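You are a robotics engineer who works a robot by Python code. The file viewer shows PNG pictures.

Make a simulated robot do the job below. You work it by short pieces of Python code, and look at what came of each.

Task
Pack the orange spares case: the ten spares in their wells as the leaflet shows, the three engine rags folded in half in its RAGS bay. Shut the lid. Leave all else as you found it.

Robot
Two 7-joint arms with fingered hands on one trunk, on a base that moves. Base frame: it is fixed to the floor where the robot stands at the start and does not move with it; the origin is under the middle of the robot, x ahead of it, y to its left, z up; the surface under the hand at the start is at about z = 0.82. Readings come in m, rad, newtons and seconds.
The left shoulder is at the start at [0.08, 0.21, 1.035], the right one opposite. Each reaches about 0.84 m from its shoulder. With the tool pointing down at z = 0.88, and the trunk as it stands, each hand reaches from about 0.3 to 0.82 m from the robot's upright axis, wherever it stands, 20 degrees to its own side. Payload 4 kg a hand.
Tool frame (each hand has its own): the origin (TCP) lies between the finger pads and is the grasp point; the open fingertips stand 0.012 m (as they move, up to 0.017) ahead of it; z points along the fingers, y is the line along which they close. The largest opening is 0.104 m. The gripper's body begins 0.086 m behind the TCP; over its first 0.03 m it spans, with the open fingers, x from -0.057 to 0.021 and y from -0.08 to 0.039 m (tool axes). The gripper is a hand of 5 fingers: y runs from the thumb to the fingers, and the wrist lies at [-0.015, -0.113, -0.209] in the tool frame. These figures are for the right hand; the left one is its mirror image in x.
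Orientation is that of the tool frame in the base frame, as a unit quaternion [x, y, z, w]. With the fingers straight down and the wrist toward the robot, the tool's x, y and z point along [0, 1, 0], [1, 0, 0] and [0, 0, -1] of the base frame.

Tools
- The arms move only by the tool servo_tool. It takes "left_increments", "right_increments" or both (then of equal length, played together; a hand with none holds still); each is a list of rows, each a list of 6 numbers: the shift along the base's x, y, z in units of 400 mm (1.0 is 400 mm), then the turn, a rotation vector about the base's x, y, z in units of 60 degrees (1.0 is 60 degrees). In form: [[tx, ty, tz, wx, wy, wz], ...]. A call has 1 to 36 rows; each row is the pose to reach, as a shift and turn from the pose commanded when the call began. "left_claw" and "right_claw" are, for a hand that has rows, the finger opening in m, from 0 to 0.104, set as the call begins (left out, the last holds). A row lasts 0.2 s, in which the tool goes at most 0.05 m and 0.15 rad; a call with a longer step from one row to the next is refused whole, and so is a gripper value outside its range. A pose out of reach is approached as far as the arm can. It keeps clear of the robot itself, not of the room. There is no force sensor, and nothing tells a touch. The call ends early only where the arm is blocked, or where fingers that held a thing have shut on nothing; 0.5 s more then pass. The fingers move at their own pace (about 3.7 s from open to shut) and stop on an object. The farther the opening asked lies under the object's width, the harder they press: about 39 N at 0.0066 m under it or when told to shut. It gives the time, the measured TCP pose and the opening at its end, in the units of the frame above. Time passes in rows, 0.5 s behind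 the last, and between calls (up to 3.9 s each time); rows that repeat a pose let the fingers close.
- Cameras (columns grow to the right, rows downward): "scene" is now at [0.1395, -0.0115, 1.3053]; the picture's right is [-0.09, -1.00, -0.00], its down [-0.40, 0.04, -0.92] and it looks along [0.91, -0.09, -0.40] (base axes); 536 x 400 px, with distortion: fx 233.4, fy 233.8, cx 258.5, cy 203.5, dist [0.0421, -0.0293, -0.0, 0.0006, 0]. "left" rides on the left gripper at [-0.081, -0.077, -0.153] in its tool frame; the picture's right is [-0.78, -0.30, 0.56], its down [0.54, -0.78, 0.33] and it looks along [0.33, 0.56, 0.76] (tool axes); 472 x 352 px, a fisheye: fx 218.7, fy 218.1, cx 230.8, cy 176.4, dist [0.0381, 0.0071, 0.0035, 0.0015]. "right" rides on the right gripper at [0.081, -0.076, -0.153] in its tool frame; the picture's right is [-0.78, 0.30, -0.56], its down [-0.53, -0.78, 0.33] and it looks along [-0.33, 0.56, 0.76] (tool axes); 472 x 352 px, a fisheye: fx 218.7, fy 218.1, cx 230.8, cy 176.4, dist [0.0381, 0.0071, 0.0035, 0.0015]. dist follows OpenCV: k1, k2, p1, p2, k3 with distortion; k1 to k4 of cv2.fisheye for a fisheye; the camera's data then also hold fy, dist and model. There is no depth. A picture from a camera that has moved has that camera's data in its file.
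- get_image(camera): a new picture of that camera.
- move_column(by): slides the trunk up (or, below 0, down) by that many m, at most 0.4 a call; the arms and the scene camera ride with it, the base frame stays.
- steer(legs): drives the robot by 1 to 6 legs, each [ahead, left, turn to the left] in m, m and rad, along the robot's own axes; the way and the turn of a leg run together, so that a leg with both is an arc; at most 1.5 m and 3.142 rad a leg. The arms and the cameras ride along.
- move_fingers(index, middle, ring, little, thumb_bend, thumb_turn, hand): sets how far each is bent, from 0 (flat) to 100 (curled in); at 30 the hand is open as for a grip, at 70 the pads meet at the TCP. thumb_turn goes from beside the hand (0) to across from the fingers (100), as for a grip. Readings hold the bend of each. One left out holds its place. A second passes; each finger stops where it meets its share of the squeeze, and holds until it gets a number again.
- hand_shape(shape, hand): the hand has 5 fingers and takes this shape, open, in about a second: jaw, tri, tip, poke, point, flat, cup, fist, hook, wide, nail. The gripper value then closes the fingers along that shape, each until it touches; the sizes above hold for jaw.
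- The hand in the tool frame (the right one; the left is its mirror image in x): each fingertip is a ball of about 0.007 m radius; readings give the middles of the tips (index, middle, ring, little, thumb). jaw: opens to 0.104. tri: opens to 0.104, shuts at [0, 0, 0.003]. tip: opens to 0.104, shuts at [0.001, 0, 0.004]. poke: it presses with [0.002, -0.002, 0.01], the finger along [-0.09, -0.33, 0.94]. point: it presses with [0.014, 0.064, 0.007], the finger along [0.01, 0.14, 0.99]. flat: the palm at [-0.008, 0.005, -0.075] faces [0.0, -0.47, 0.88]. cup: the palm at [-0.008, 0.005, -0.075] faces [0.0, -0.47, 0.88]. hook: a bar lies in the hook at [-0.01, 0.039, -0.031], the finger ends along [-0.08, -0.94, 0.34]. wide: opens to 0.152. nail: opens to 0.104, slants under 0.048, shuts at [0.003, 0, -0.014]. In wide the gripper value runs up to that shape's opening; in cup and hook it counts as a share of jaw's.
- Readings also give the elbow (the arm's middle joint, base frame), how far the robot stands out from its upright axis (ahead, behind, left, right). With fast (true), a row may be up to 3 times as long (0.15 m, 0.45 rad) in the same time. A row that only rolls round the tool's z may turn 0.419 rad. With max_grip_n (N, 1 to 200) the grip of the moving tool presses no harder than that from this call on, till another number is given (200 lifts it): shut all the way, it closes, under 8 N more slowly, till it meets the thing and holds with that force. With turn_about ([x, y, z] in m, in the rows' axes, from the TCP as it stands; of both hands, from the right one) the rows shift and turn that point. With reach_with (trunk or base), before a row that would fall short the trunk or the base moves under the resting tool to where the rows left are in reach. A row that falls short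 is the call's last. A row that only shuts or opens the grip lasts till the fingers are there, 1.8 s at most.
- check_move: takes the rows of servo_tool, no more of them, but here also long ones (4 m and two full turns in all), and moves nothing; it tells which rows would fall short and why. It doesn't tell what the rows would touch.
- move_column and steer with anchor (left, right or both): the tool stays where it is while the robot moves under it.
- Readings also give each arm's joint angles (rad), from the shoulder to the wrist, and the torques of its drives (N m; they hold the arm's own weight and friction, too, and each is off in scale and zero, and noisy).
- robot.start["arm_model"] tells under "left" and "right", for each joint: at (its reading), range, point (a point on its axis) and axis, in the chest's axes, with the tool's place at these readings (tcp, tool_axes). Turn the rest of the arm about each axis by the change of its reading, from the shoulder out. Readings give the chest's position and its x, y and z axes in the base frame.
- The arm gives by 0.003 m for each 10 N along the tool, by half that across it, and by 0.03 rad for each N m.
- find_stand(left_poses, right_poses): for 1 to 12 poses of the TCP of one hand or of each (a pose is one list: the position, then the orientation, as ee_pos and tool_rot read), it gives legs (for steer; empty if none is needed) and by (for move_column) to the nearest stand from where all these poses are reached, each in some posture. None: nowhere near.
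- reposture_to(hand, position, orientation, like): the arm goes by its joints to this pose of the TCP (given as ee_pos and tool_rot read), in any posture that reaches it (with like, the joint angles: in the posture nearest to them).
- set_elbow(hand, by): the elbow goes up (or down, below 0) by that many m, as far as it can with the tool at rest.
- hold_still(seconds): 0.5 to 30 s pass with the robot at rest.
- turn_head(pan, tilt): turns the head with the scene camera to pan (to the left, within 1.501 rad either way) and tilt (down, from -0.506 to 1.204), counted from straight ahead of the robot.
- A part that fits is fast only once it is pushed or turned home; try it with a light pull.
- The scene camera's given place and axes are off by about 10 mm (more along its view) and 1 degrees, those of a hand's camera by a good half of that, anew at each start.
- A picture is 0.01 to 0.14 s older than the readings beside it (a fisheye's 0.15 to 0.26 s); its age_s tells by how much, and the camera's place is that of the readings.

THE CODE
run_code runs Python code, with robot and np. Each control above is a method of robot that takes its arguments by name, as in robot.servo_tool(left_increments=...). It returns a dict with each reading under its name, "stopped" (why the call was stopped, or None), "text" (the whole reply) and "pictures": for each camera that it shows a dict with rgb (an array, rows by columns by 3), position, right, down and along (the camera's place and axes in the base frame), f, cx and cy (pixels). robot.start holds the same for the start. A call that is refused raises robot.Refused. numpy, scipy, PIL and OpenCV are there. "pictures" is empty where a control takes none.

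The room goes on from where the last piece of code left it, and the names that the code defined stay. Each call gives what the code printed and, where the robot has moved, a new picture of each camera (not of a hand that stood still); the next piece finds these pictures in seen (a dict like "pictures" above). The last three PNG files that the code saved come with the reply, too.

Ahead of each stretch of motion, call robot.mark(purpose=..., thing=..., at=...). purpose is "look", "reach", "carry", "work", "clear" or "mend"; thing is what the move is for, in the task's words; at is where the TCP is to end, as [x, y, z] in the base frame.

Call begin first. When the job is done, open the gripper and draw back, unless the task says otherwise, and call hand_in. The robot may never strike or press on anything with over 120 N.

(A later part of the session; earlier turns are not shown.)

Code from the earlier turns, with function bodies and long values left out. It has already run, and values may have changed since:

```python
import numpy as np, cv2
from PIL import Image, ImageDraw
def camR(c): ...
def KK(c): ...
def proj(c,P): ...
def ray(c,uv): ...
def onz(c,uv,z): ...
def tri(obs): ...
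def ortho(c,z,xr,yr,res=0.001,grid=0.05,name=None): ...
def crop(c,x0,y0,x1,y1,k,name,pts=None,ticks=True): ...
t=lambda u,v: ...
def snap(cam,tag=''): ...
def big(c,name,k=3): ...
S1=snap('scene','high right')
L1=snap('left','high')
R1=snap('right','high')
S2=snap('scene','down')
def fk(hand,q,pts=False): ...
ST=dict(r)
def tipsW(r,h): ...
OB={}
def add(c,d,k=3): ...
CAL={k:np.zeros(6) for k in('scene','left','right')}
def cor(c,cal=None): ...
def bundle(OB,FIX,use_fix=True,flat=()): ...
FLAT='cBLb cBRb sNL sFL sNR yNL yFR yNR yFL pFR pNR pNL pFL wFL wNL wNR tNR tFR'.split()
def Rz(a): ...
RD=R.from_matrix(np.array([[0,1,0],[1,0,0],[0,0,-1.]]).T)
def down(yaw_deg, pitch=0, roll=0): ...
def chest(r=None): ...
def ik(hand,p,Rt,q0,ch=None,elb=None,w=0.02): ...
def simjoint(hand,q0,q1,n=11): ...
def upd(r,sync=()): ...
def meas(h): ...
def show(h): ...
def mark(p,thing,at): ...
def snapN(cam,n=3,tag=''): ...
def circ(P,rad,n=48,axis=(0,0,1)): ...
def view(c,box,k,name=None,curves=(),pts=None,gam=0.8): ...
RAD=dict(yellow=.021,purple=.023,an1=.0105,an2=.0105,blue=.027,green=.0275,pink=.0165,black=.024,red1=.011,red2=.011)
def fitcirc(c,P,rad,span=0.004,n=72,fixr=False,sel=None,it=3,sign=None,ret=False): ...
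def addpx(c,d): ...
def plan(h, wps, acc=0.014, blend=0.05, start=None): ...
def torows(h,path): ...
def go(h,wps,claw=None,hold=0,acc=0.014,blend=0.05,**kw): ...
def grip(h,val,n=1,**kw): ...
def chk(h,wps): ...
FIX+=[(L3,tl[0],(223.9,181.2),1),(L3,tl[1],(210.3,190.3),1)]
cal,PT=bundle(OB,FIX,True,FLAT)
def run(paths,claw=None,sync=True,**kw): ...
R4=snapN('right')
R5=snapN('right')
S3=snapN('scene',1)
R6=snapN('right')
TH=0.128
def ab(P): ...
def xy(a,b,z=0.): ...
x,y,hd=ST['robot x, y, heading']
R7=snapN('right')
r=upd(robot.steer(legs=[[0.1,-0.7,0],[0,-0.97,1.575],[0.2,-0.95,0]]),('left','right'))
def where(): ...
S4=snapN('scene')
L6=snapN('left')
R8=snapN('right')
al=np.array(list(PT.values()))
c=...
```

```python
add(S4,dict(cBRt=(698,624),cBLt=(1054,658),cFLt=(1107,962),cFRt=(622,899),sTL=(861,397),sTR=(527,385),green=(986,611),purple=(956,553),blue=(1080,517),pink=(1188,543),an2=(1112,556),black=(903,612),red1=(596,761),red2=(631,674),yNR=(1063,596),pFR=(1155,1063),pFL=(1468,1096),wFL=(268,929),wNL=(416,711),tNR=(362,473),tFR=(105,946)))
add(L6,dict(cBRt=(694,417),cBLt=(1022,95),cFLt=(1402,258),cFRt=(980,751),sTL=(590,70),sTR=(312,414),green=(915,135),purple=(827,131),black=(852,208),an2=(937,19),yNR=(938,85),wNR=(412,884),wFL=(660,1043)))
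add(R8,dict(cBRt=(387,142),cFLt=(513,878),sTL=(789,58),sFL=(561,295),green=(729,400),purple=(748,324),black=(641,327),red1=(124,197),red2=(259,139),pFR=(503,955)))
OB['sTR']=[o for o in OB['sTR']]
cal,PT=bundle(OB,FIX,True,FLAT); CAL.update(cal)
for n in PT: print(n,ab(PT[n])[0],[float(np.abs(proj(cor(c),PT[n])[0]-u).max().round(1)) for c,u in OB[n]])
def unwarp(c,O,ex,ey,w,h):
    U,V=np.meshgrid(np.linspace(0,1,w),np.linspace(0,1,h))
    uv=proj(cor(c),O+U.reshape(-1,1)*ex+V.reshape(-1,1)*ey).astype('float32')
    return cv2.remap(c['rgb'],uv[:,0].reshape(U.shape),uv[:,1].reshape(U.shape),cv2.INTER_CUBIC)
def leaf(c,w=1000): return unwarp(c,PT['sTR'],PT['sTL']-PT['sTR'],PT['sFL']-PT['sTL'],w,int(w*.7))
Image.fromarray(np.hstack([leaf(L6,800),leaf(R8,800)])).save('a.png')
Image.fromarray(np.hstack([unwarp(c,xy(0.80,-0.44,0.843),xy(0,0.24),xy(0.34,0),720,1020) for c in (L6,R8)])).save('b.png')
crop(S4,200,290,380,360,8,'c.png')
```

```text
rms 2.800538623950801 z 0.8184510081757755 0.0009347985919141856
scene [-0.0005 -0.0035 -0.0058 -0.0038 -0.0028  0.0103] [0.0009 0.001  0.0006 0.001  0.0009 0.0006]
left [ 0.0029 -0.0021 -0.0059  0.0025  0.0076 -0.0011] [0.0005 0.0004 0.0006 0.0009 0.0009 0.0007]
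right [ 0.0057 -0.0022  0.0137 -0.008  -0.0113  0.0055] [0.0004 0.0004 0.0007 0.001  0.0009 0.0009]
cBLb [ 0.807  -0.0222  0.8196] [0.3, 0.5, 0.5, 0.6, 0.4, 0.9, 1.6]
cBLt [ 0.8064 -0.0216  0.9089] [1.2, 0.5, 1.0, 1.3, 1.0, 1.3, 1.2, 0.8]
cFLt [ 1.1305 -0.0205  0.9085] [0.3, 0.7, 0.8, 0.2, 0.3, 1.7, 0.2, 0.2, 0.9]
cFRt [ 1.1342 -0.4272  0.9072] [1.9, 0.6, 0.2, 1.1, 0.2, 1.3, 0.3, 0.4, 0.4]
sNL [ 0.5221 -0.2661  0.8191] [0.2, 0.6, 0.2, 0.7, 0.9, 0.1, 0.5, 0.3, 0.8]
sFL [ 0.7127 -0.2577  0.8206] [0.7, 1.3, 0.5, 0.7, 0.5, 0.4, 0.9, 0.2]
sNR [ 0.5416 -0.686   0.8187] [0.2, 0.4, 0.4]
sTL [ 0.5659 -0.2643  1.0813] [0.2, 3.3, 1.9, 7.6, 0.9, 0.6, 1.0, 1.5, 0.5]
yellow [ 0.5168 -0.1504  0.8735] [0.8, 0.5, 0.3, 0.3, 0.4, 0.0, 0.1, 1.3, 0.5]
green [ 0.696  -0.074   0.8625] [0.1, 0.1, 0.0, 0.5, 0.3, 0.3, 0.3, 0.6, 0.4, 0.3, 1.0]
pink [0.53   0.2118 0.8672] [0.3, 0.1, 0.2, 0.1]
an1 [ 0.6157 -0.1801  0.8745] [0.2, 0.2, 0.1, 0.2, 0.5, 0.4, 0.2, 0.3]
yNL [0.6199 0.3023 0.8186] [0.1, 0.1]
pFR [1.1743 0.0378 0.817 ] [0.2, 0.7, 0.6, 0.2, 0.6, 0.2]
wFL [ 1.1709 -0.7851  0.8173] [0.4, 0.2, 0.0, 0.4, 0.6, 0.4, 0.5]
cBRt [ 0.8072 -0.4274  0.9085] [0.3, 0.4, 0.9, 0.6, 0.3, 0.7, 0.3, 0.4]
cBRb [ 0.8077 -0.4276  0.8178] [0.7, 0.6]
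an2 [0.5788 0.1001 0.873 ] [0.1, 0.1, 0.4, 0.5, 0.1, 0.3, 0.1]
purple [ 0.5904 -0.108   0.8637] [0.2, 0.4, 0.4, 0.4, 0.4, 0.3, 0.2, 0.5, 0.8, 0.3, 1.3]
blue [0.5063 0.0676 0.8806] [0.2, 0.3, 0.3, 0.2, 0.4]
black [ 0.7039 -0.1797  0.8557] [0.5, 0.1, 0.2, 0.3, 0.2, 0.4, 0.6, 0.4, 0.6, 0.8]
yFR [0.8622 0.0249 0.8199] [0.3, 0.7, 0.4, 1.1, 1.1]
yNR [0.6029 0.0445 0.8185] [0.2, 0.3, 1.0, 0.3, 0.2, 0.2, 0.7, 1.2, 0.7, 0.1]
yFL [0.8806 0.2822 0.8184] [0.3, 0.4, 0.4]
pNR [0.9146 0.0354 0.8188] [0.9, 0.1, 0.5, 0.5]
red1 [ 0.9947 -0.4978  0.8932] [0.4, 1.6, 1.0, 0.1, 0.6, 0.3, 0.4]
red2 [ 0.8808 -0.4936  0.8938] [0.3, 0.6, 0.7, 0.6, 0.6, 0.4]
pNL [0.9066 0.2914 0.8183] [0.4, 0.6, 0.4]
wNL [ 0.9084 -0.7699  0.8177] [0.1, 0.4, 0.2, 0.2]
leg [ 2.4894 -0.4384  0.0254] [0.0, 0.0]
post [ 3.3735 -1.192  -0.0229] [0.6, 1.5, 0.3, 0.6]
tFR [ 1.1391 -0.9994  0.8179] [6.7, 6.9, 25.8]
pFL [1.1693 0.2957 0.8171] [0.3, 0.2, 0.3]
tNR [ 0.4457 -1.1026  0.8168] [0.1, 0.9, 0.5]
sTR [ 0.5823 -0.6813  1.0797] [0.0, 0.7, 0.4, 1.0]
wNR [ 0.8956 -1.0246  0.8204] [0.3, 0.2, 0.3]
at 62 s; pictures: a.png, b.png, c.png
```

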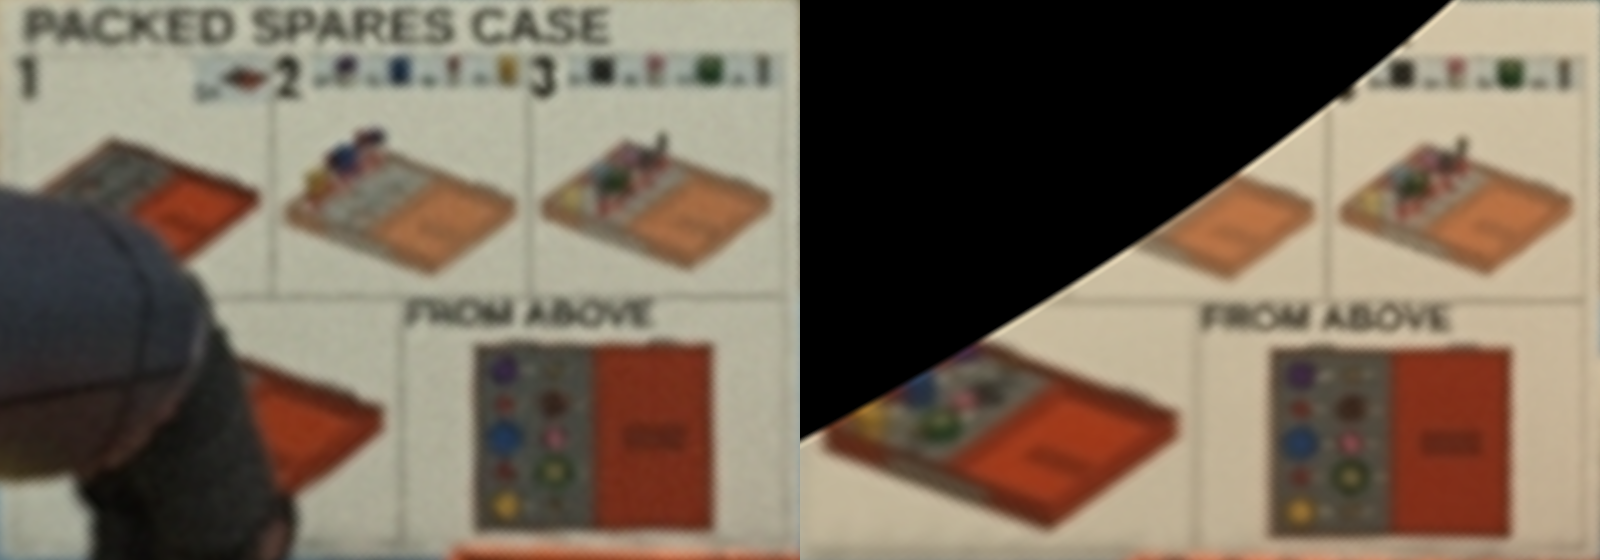

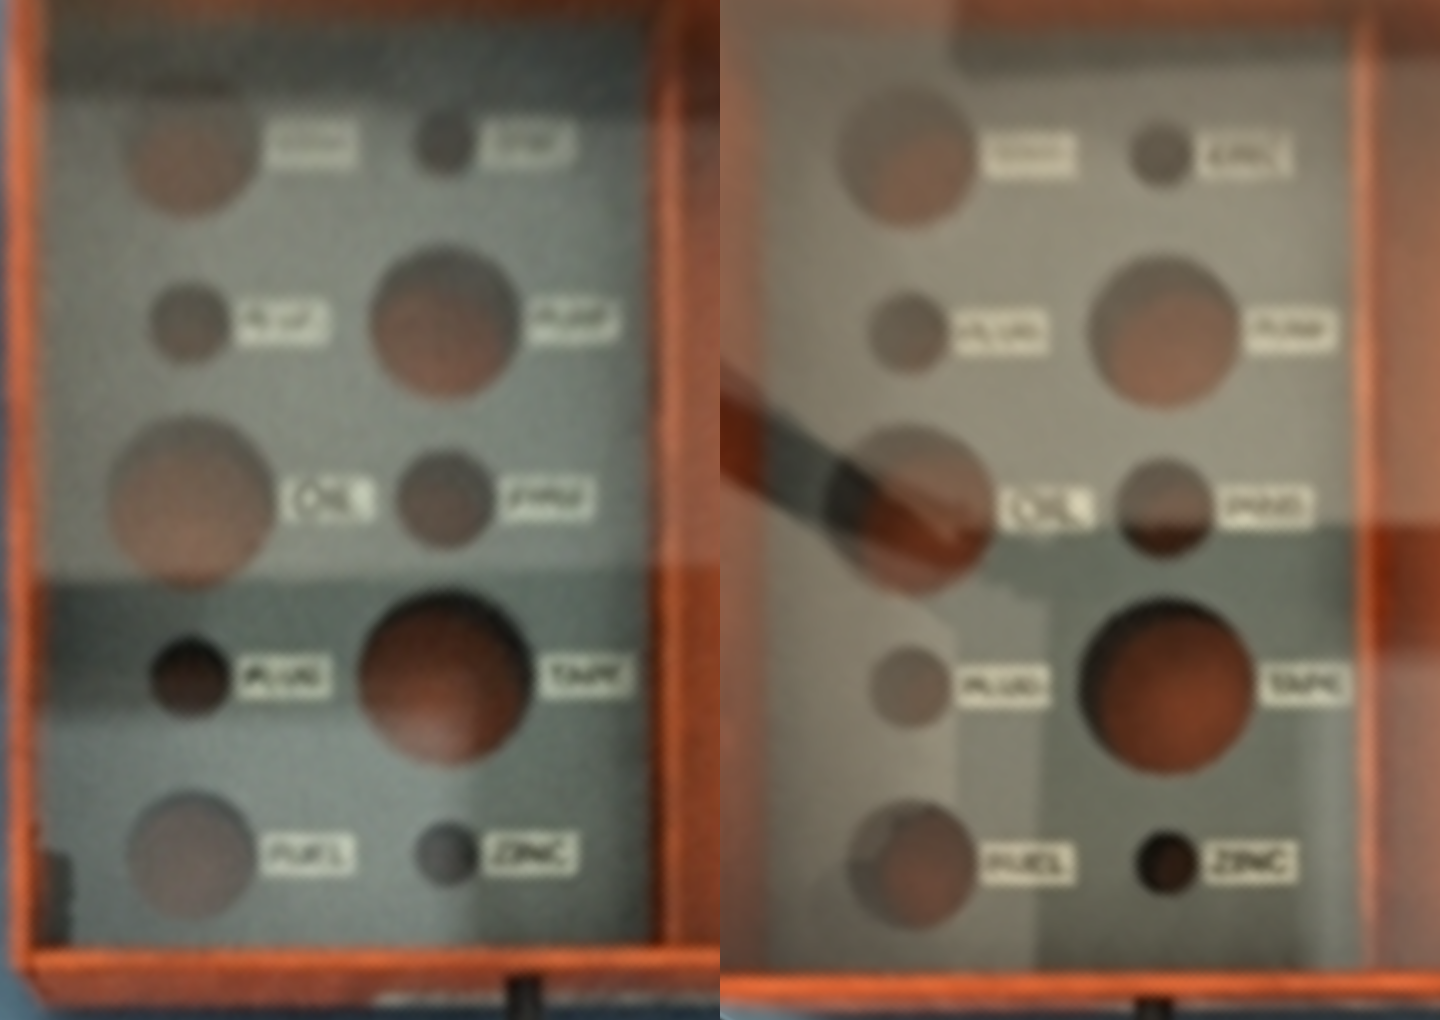

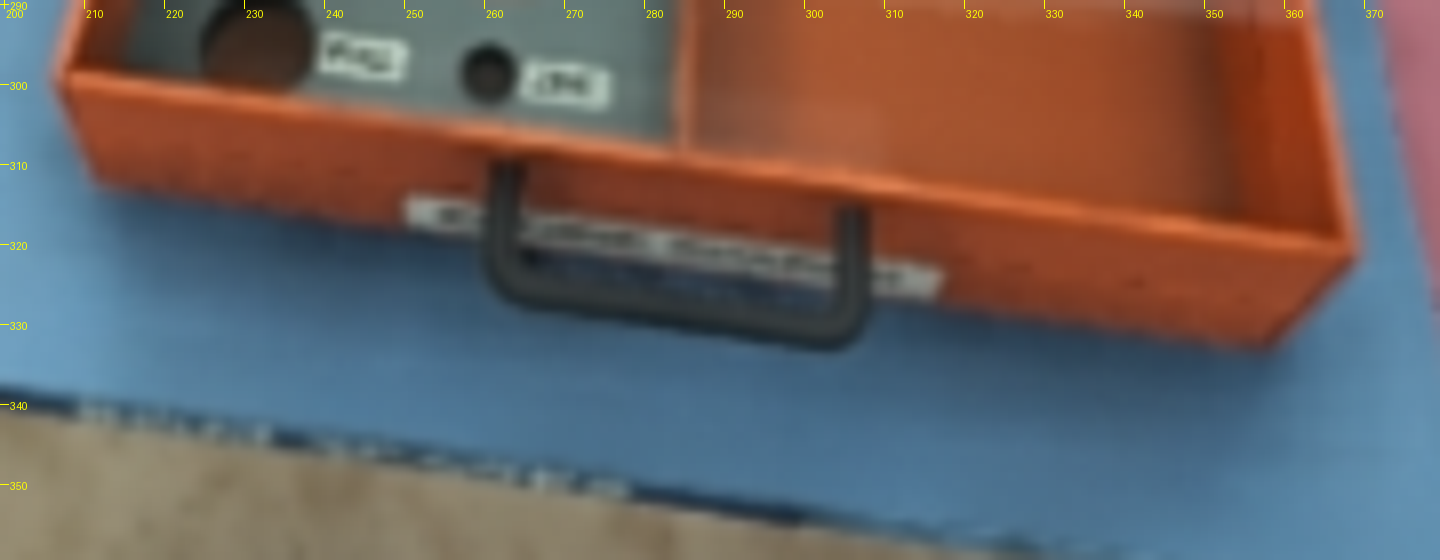

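```python
OB['tFR']=OB['tFR'][:2]
OB['sTL']=[o for o in OB['sTL'] if o[0] is not R1 and o[0] is not L1]
cal,PT=bundle(OB,FIX,True,FLAT); CAL.update(cal)
def dn(yaw=0,pitch=0,roll=0): return down(180+np.degrees(TH)+yaw,pitch,roll)   # yaw 0: tool y toward -a; + to the robot's left
def show(h):
    p,Rm=meas(h); e=(Rm*RD.inv()).as_euler('ZYX',degrees=True); e[0]=(e[0]-np.degrees(TH))%360-180; e[1]*=-1
    print(h,'ab',ab(p)[0],'ypr',e.round(1),'open',ST[h+'_opening'],'q',ST[h+'_joint angles'],'elb',ab(ST[h+'_elbow'])[0].round(3),'chest',ST['chest position'][2],'t',ST['time_s'])
show('left');show('right')
YS=(1.05,-0.63)
mark('carry','yellow spare (fuel filter), out of the way of the lid',xy(*YS,0.862))
go('left',[(xy(*YS,0.93),dn(20)),(xy(*YS,0.875),None,0.02),(xy(*YS,0.8605),None,0.006)],blend=0.03)
show('left')
L7=snapN('left')
Image.fromarray(np.hstack([np.array(view(c,(180,170,290,270),6,None,gam=0.7)) for c in (L6,L7)])).save('a.png')
Image.fromarray(leaf(L7,1200)).save('b.png')
```

```text
rms 0.9318465929490374 z 0.818742285517345 0.0009341202538330509
scene [-0.0006 -0.0026 -0.0057 -0.0027 -0.0026  0.0099] [0.0009 0.001  0.0006 0.001  0.0009 0.0006]
left [ 0.003  -0.0021 -0.0062  0.0025  0.0075 -0.0013] [0.0005 0.0005 0.0006 0.001  0.0009 0.0008]
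right [ 0.0055 -0.0023  0.0132 -0.008  -0.0102  0.0055] [0.0004 0.0004 0.0007 0.001  0.0009 0.0009]
left ab [ 1.0891 -0.456   1.1195] ypr [-12.8   0.2   0.1] open 0.0346 q [1.077, 1.066, -1.035, 2.267, 1.026, -1.754, 0.548] elb [ 1.311 -0.693  1.132] chest 1.2856 t 61.7
right ab [ 1.0746 -0.0867  1.1198] ypr [12.  -0.  -0.2] open 0.009 q [1.061, 1.422, -1.267, 2.286, 1.105, -1.543, 0.96] elb [1.254 0.228 1.235] chest 1.2856 t 61.7
left err mm [-0.4 -0.2  1.4]
left ab [ 1.0495 -0.6301  0.8619] ypr [20.1  0.2 -0.1] open 0.0352 q [1.752, 0.489, -1.635, 1.728, 0.312, -1.052, 0.302] elb [ 1.46  -0.588  1.021] chest 1.2855 t 64.8
at 65 s; pictures: scene, left, a.png, b.png
```

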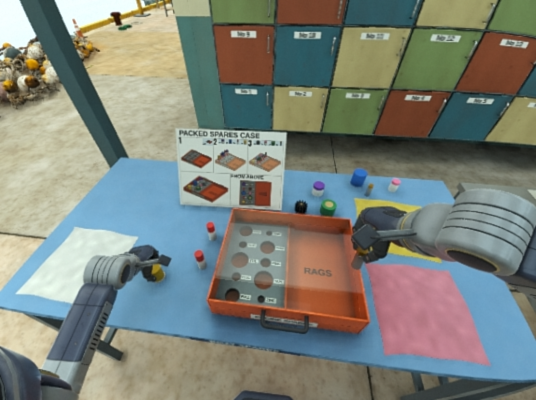

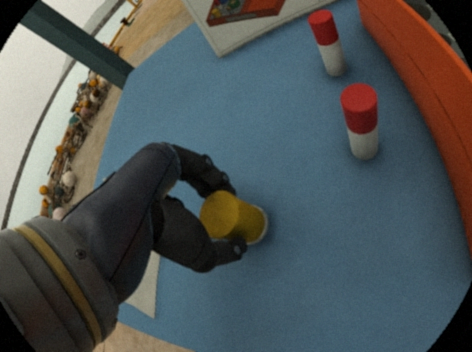

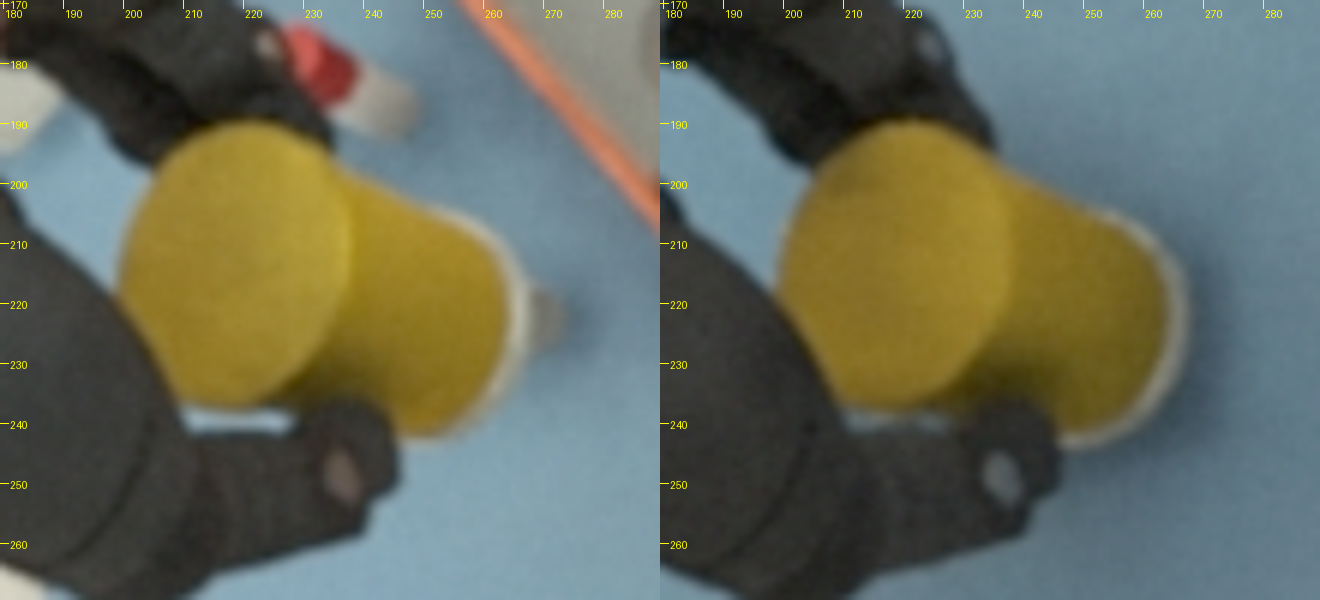

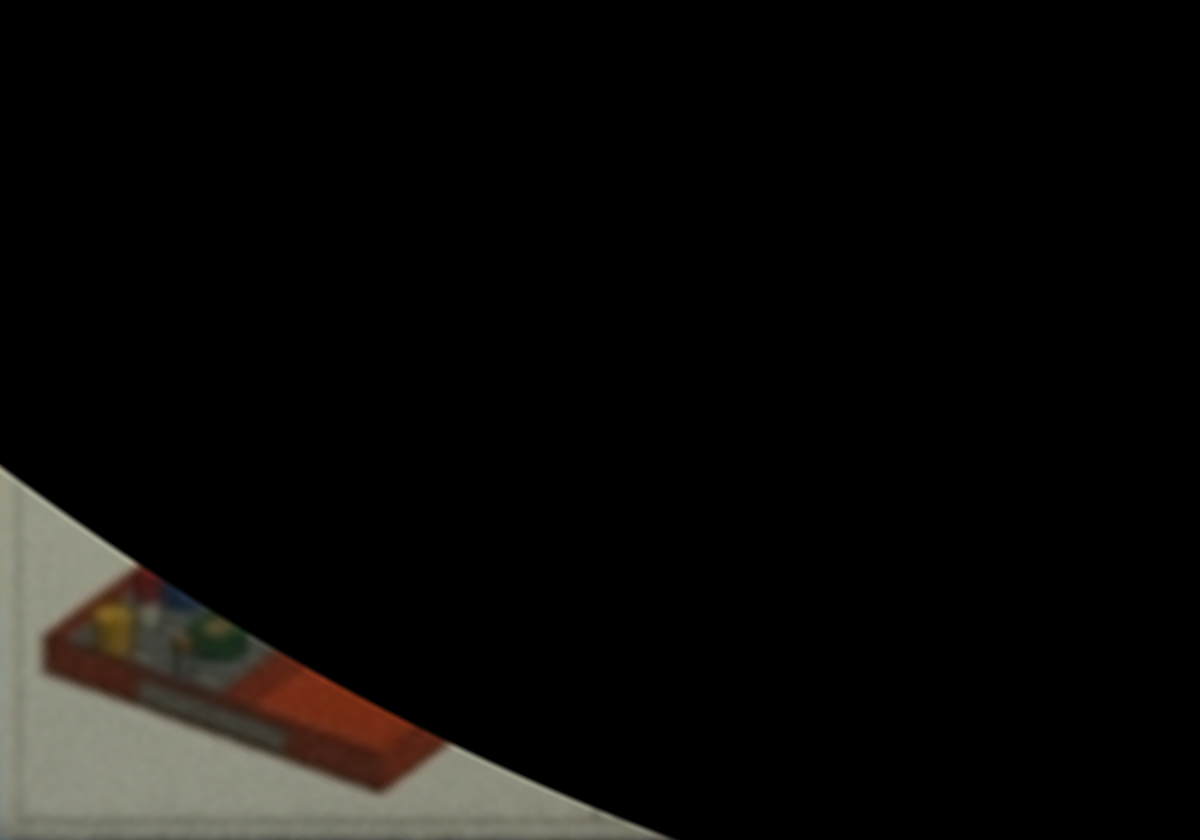

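```python
def drive(a,b,hd,**kw):
    x,y,h0=ST['robot x, y, heading']; T=xy(a,b); h1=np.pi+TH+np.radians(hd); th=(h1-h0+np.pi)%(2*np.pi)-np.pi
    d=Rz(-h0-th/2).apply([T[0]-x,T[1]-y,0])[:2]*(1 if abs(th)<1e-4 else (th/2)/np.sin(th/2))
    r=upd(robot.steer(legs=[[float(d[0]),float(d[1]),float(th)]],**kw),('left','right')); where(); print(r['text'].split('\n')[-1]); return r
mark('clear','yellow spare (fuel filter)',xy(1.10,-0.50,1.13))
grip('left',0.06)
go('left',[(xy(*YS,0.93),None,0.03),(xy(1.08,-0.50,1.13),dn(0))],claw=0.05)
show('left')
mark('carry','brass-headed spare (zinc), out of the way of the lid',xy(0.92,0.37,0.874))
drive(1.39,-0.02,45)
show('left');show('right');print(ST['stands out'],ST['time_s'])
```

```text
left err mm [ 0.6 -0.1 -1.5]
left err mm [0.4 0.3 0.5]
left ab [ 1.0805 -0.4997  1.1305] ypr [-0.1  0.2 -0.1] open 0.0493 q [1.162, 1.152, -1.038, 2.234, 1.023, -1.765, 0.679] elb [ 1.328 -0.712  1.154] chest 1.2859 t 69.1
stand a,b [ 1.3924 -0.015 ] heading 225.06843924669113
head pan, tilt: [0.099, 0.799]
left ab [ 1.2751 -0.4786  1.1301] ypr [42.7  0.   0.3] open 0.0493 q [1.162, 1.152, -1.04, 2.234, 1.021, -1.768, 0.679] elb [ 1.6   -0.467  1.155] chest 1.2859 t 71.9
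right ab [ 0.9897 -0.1791  1.1198] ypr [54.8  0.1 -0.2] open 0.009 q [1.061, 1.421, -1.267, 2.286, 1.105, -1.543, 0.96] elb [0.909 0.173 1.235] chest 1.2859 t 71.9
[0.48, 0.27, 0.54, 0.55] 71.9
at 72 s; pictures: scene, right, left
```

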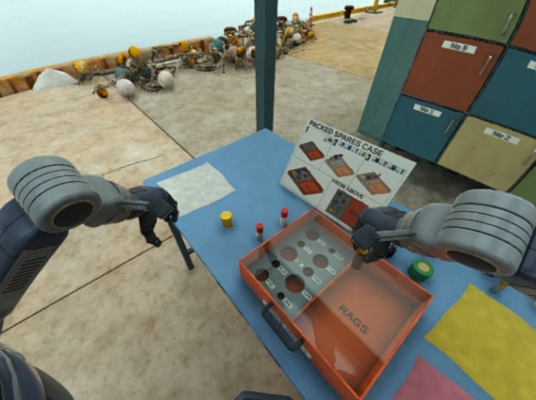

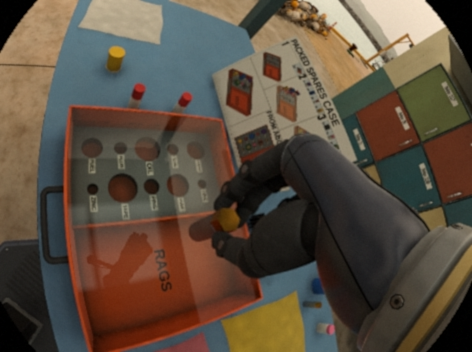

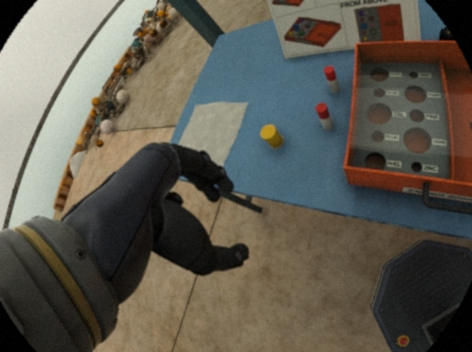

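```python
print(ab(onz(cor(L1),[t(774,1015)],.8185)),ab(onz(cor(S2),[t(345,106)],.8185)),ab(onz(cor(S4),[t(1331,543),t(1590,1020),t(1500,1140),t(700,1020)],.8185)))
for a_,yw in((0.72,-30),(0.81,-38),(0.90,-45)):
    print(a_); chk('right',[(xy(0.82,0.2,1.0),dn(-10)),(xy(a_,0.375,0.93),dn(yw)),(xy(a_,0.375,0.86),None)])
    for z in(1.05,1.12,1.2):
        q,e,P=ik('right',xy(a_,0.375,0.86),dn(yw),[1.6,0.9,-1.2,1.4,0.6,-1.0,0.5],elb=z); print(q,round(e,4),ab(P[3]))
R9=snapN('right'); L8=snapN('left'); S5=snapN('scene')
view(R9,(180,180,260,270),10,'a.png',gam=0.6); big(R9,'b.png'); big(L8,'c.png')
```

```text
[[0.439  0.4467 0.8185]] [[1.1912 0.4531 0.8185]] [[ 0.4426  0.4547  0.8185]
 [ 1.0991  0.4373  0.8185]
 [ 1.2017  0.3068  0.8185]
 [ 1.1951 -0.3526  0.8185]]
0.72
every row is in reach
right fingertips at the last pose, as now bent (base frame): [[0.653, 0.459, 0.856], [0.665, 0.474, 0.856], [0.681, 0.485, 0.926], [0.686, 0.496, 0.931], [0.683, 0.457, 0.857]]
[ 1.8475  0.7014 -0.8567  1.0764  0.3689 -0.9491  0.2342] 0.0 [[1.1122 0.2422 1.0486]]
[ 1.8475  0.738  -0.903   1.0496  0.3989 -0.952   0.2616] 0.0031 [[1.1082 0.2505 1.056 ]]
[ 1.8475  0.8028 -0.9949  1.0049  0.4584 -0.9501  0.3137] 0.0079 [[1.1016 0.2646 1.07  ]]
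0.81
every row is in reach
right fingertips at the last pose, as now bent (base frame): [[0.742, 0.473, 0.856], [0.756, 0.486, 0.856], [0.773, 0.494, 0.926], [0.78, 0.504, 0.931], [0.771, 0.466, 0.857]]
[ 1.8475  0.3649 -0.4713  1.4142  0.1146 -1.1007  0.0814] 0.0007 [[1.1522 0.1579 0.9996]]
[ 1.8475  0.3736 -0.476   1.4074  0.1171 -1.107   0.0857] 0.0017 [[1.1511 0.1602 1.0005]]
[ 1.8475  0.3843 -0.482   1.3989  0.1202 -1.1145  0.091 ] 0.0029 [[1.1496 0.1629 1.0015]]
0.9
every row is in reach
right fingertips at the last pose, as now bent (base frame): [[0.831, 0.486, 0.856], [0.846, 0.497, 0.856], [0.865, 0.503, 0.926], [0.872, 0.513, 0.931], [0.859, 0.476, 0.857]]
[ 1.8475  0.1197 -0.2189  1.6676  0.0612 -1.1409 -0.0575] 0.0001 [[1.1841 0.091  0.9861]]
[ 1.8475  0.1211 -0.2192  1.6667  0.0613 -1.1424 -0.0571] 0.0003 [[1.1839 0.0914 0.9861]]
[ 1.8475  0.1228 -0.2196  1.6656  0.0614 -1.1441 -0.0567] 0.0005 [[1.1837 0.0918 0.9861]]
at 72 s; pictures: scene, a.png, b.png, c.png
```

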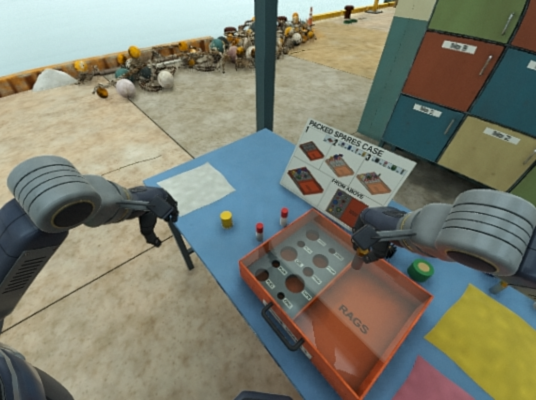

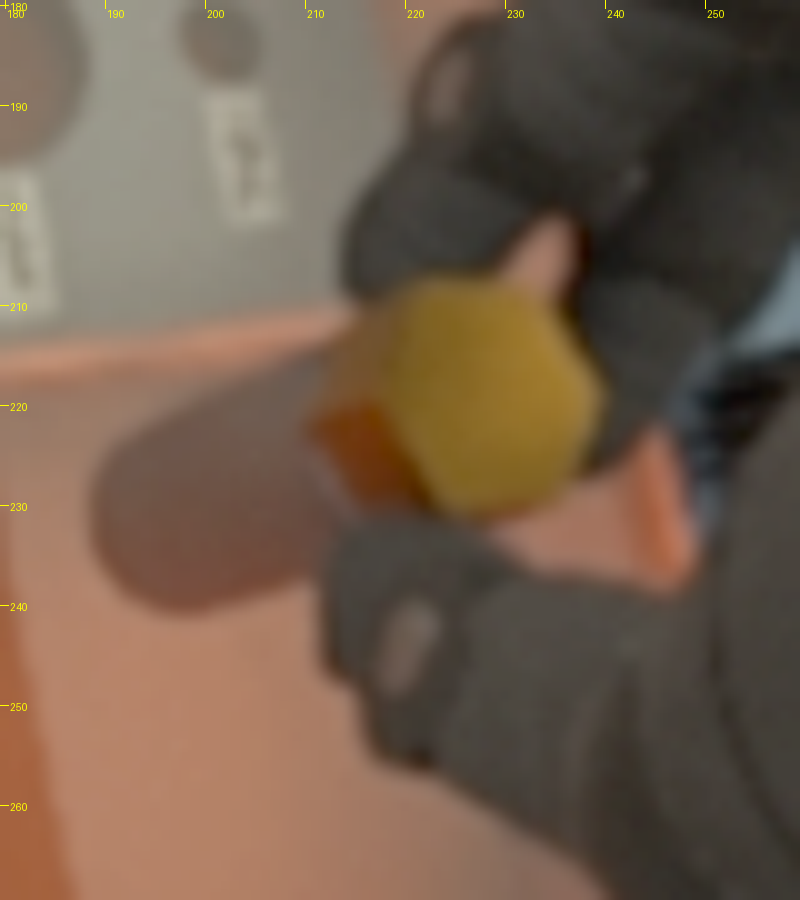

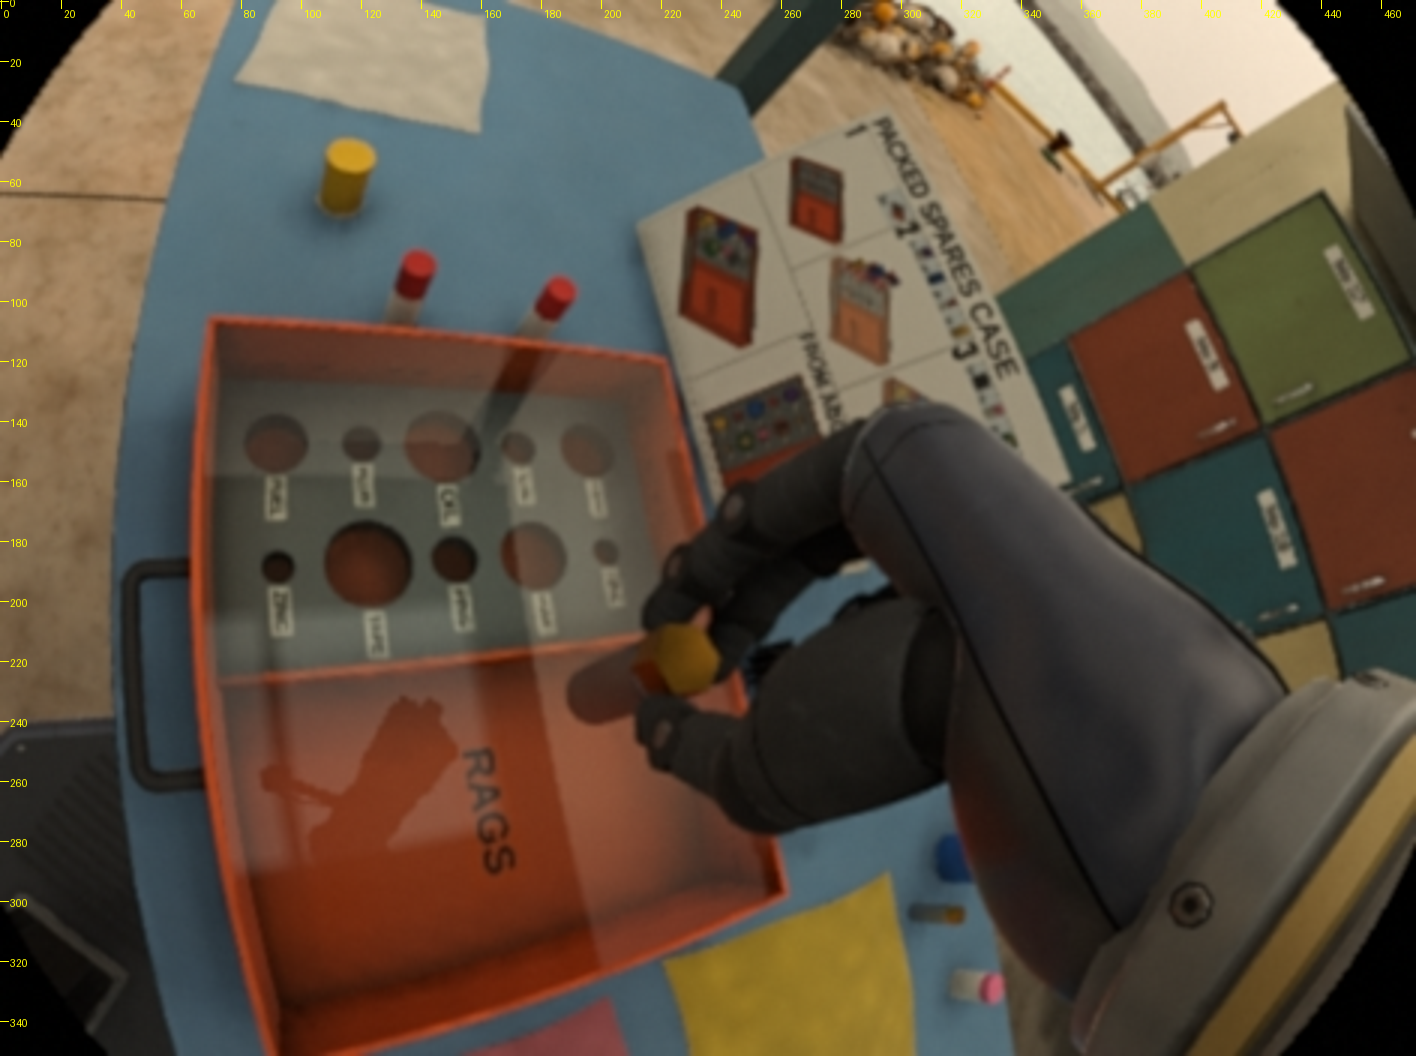

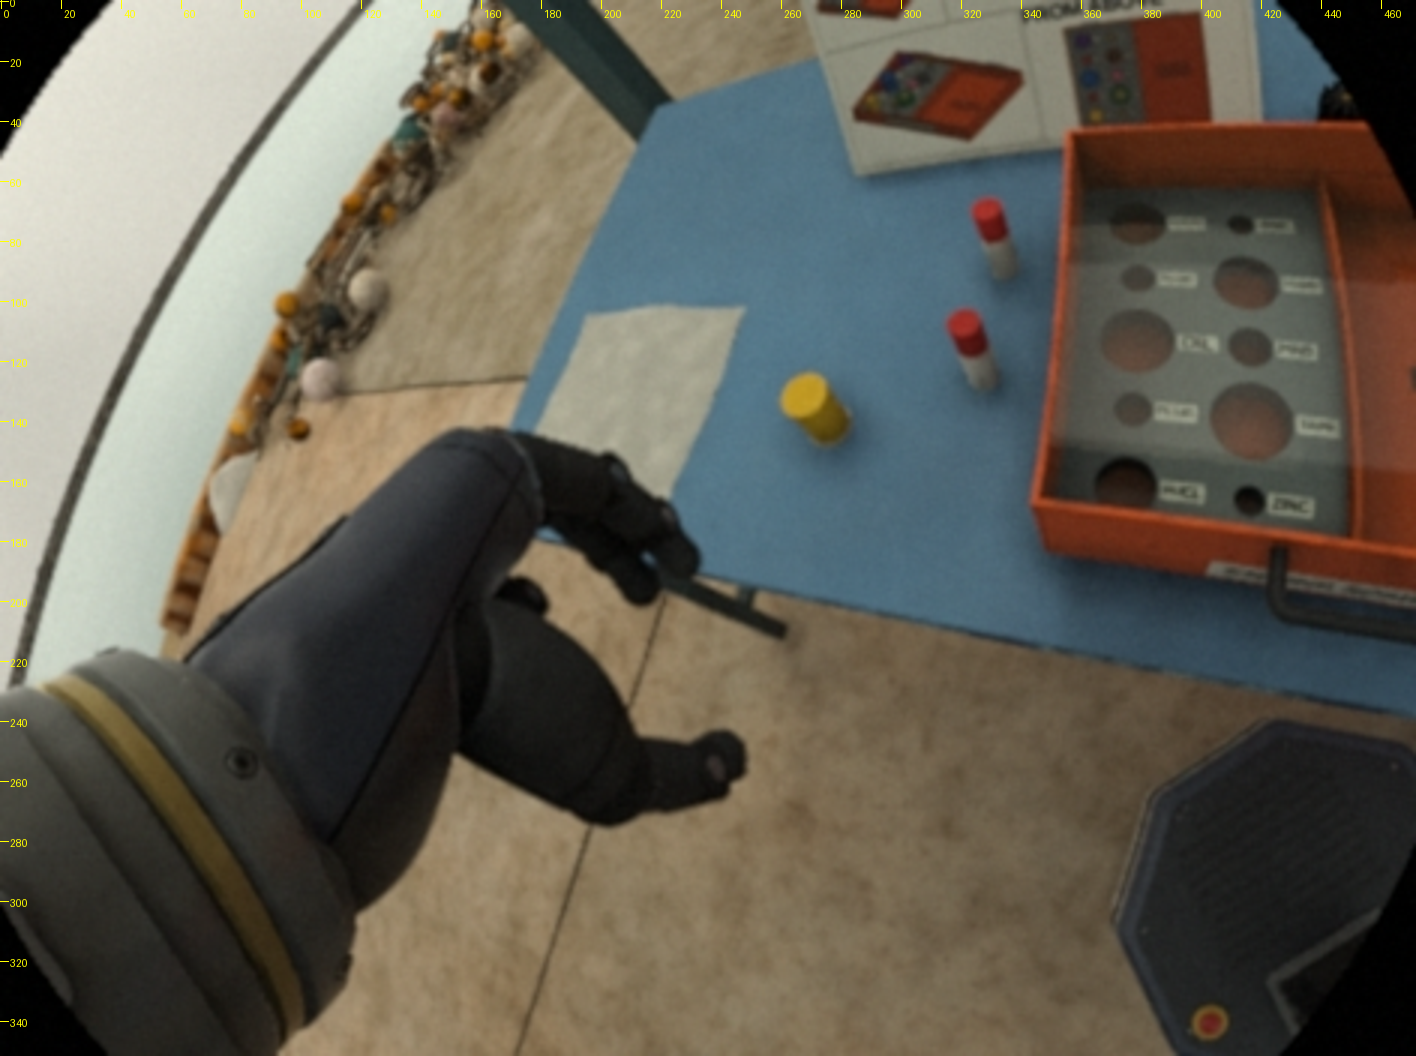

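```python
ZS=(0.635,0.372)
mark('carry','zinc, out of the way of the lid',xy(*ZS,0.873))
upd(robot.turn_head(pan=-0.5,tilt=0.9))
go('right',[(xy(0.78,0.15,1.04),dn(5)),(xy(*ZS,0.94),dn(-27)),(xy(*ZS,0.885),None,0.02),(xy(*ZS,0.8727),None,0.005)],blend=0.04)
show('right')
R10=snapN('right')
Image.fromarray(np.hstack([np.array(view(c,(180,180,260,270),8,None,gam=0.6)) for c in (R9,R10)])).save('a.png')
```

```text
right err mm [-0.1  0.4  2.4]
right ab [0.6349 0.3724 0.8751] ypr [-27.  -0.   0.] open 0.0093 q [1.464, 0.883, -0.428, 0.681, 0.283, -0.876, 0.073] elb [1.021 0.219 1.081] chest 1.2853 t 78.4
at 78 s; pictures: scene, right, a.png
```

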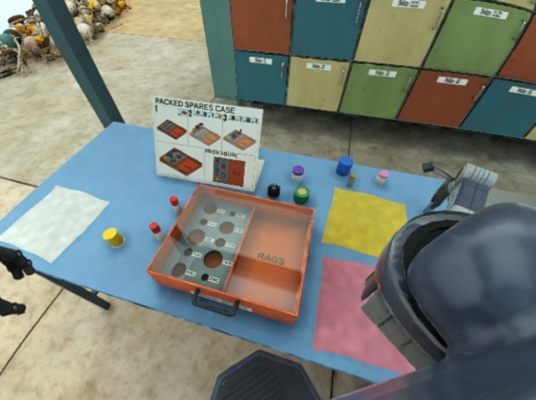

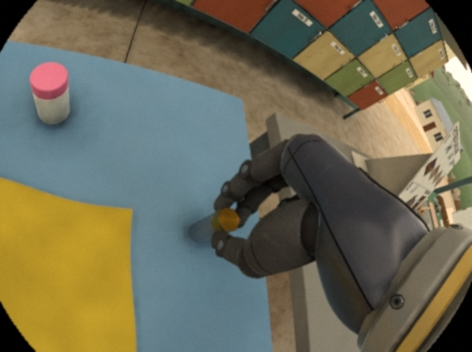

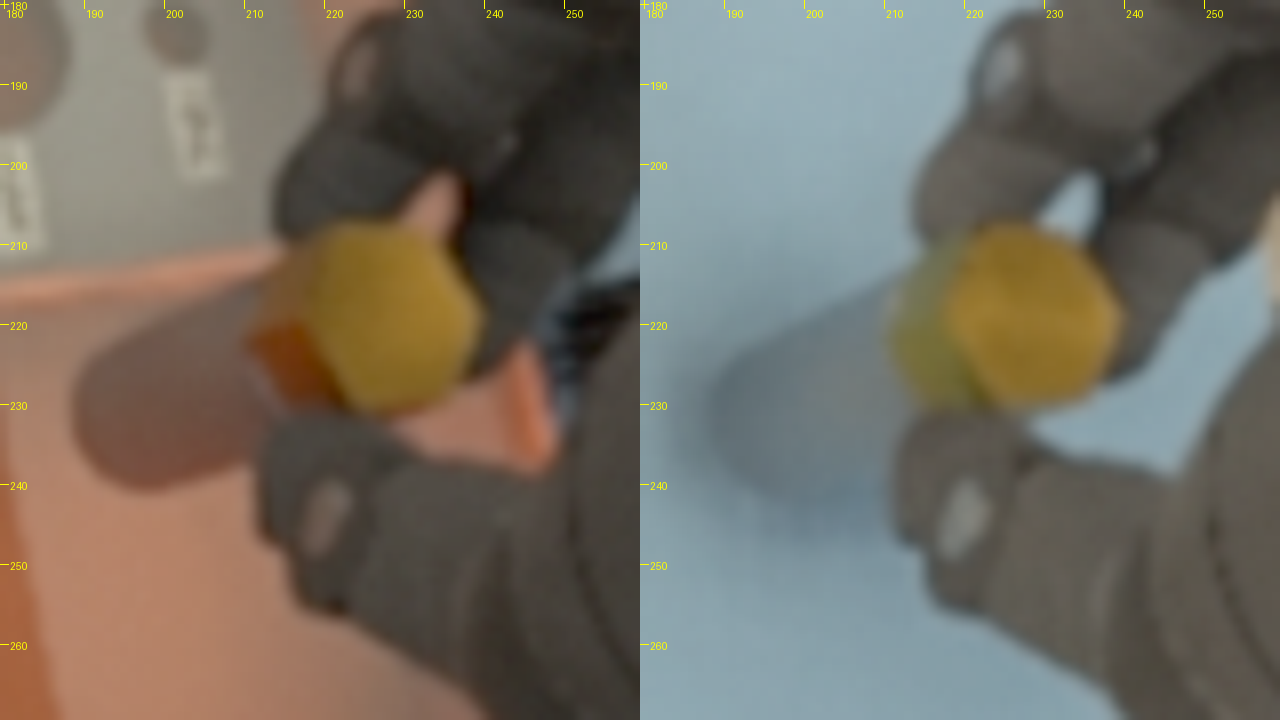

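```python
mark('clear','zinc',xy(*ZS,0.93))
grip('right',0.036)
G=PT['green']
mark('reach','tape roll (green)',G+[0,0,-0.007])
go('right',[(xy(*ZS,0.935),None,0.025),(xy(0.70,0.15,0.98),dn(-5)),([G[0],G[1],0.925],dn(15))],claw=0.076,blend=0.04)
show('right')
R11=snapN('right')
cv=[circ(PT[n],RAD[n]) for n in('purple','green','black')]+[circ([*G[:2],0.8185],.0275)]
view(R11,(90,100,290,290),6,'a.png',cv,tipsW(ST,'right'))
print(ab(G),fitcirc(R11,G,.0155,sign=[-1,0,0]),fitcirc(R11,G,.0275),G)
print(fitcirc(R11,PT['purple'],.024),PT['purple'])
Image.fromarray(leaf(R11,1200)).save('b.png')
```

```text
right off by [ 0.0012 -0.0006 -0.0028] 0.0023072247878331434
right err mm [ 1.2 -0.6 -2.8]
right err mm [-0.3  0.3 -0.1]
right ab [ 0.6957 -0.0736  0.9249] ypr [14.8  0.2  0.1] open 0.0787 q [1.018, 0.588, -0.735, 1.436, 0.227, -1.243, 0.283] elb [1.041 0.123 1.028] chest 1.2862 t 85.2
[[ 0.6959 -0.0739  0.8627]] (array([0.696 , 0.0177, 0.8627]), np.float64(0.015752543195738836), 0.09) (array([0.6964, 0.0175, 0.8627]), np.float64(0.028524243883978676), 0.21) [0.6997 0.0155 0.8627]
(array([ 0.6009, -0.0292,  0.8639]), np.float64(0.023348500419723528), 0.28) [ 0.5992 -0.0317  0.8639]
at 85 s; pictures: scene, right, a.png, b.png
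```

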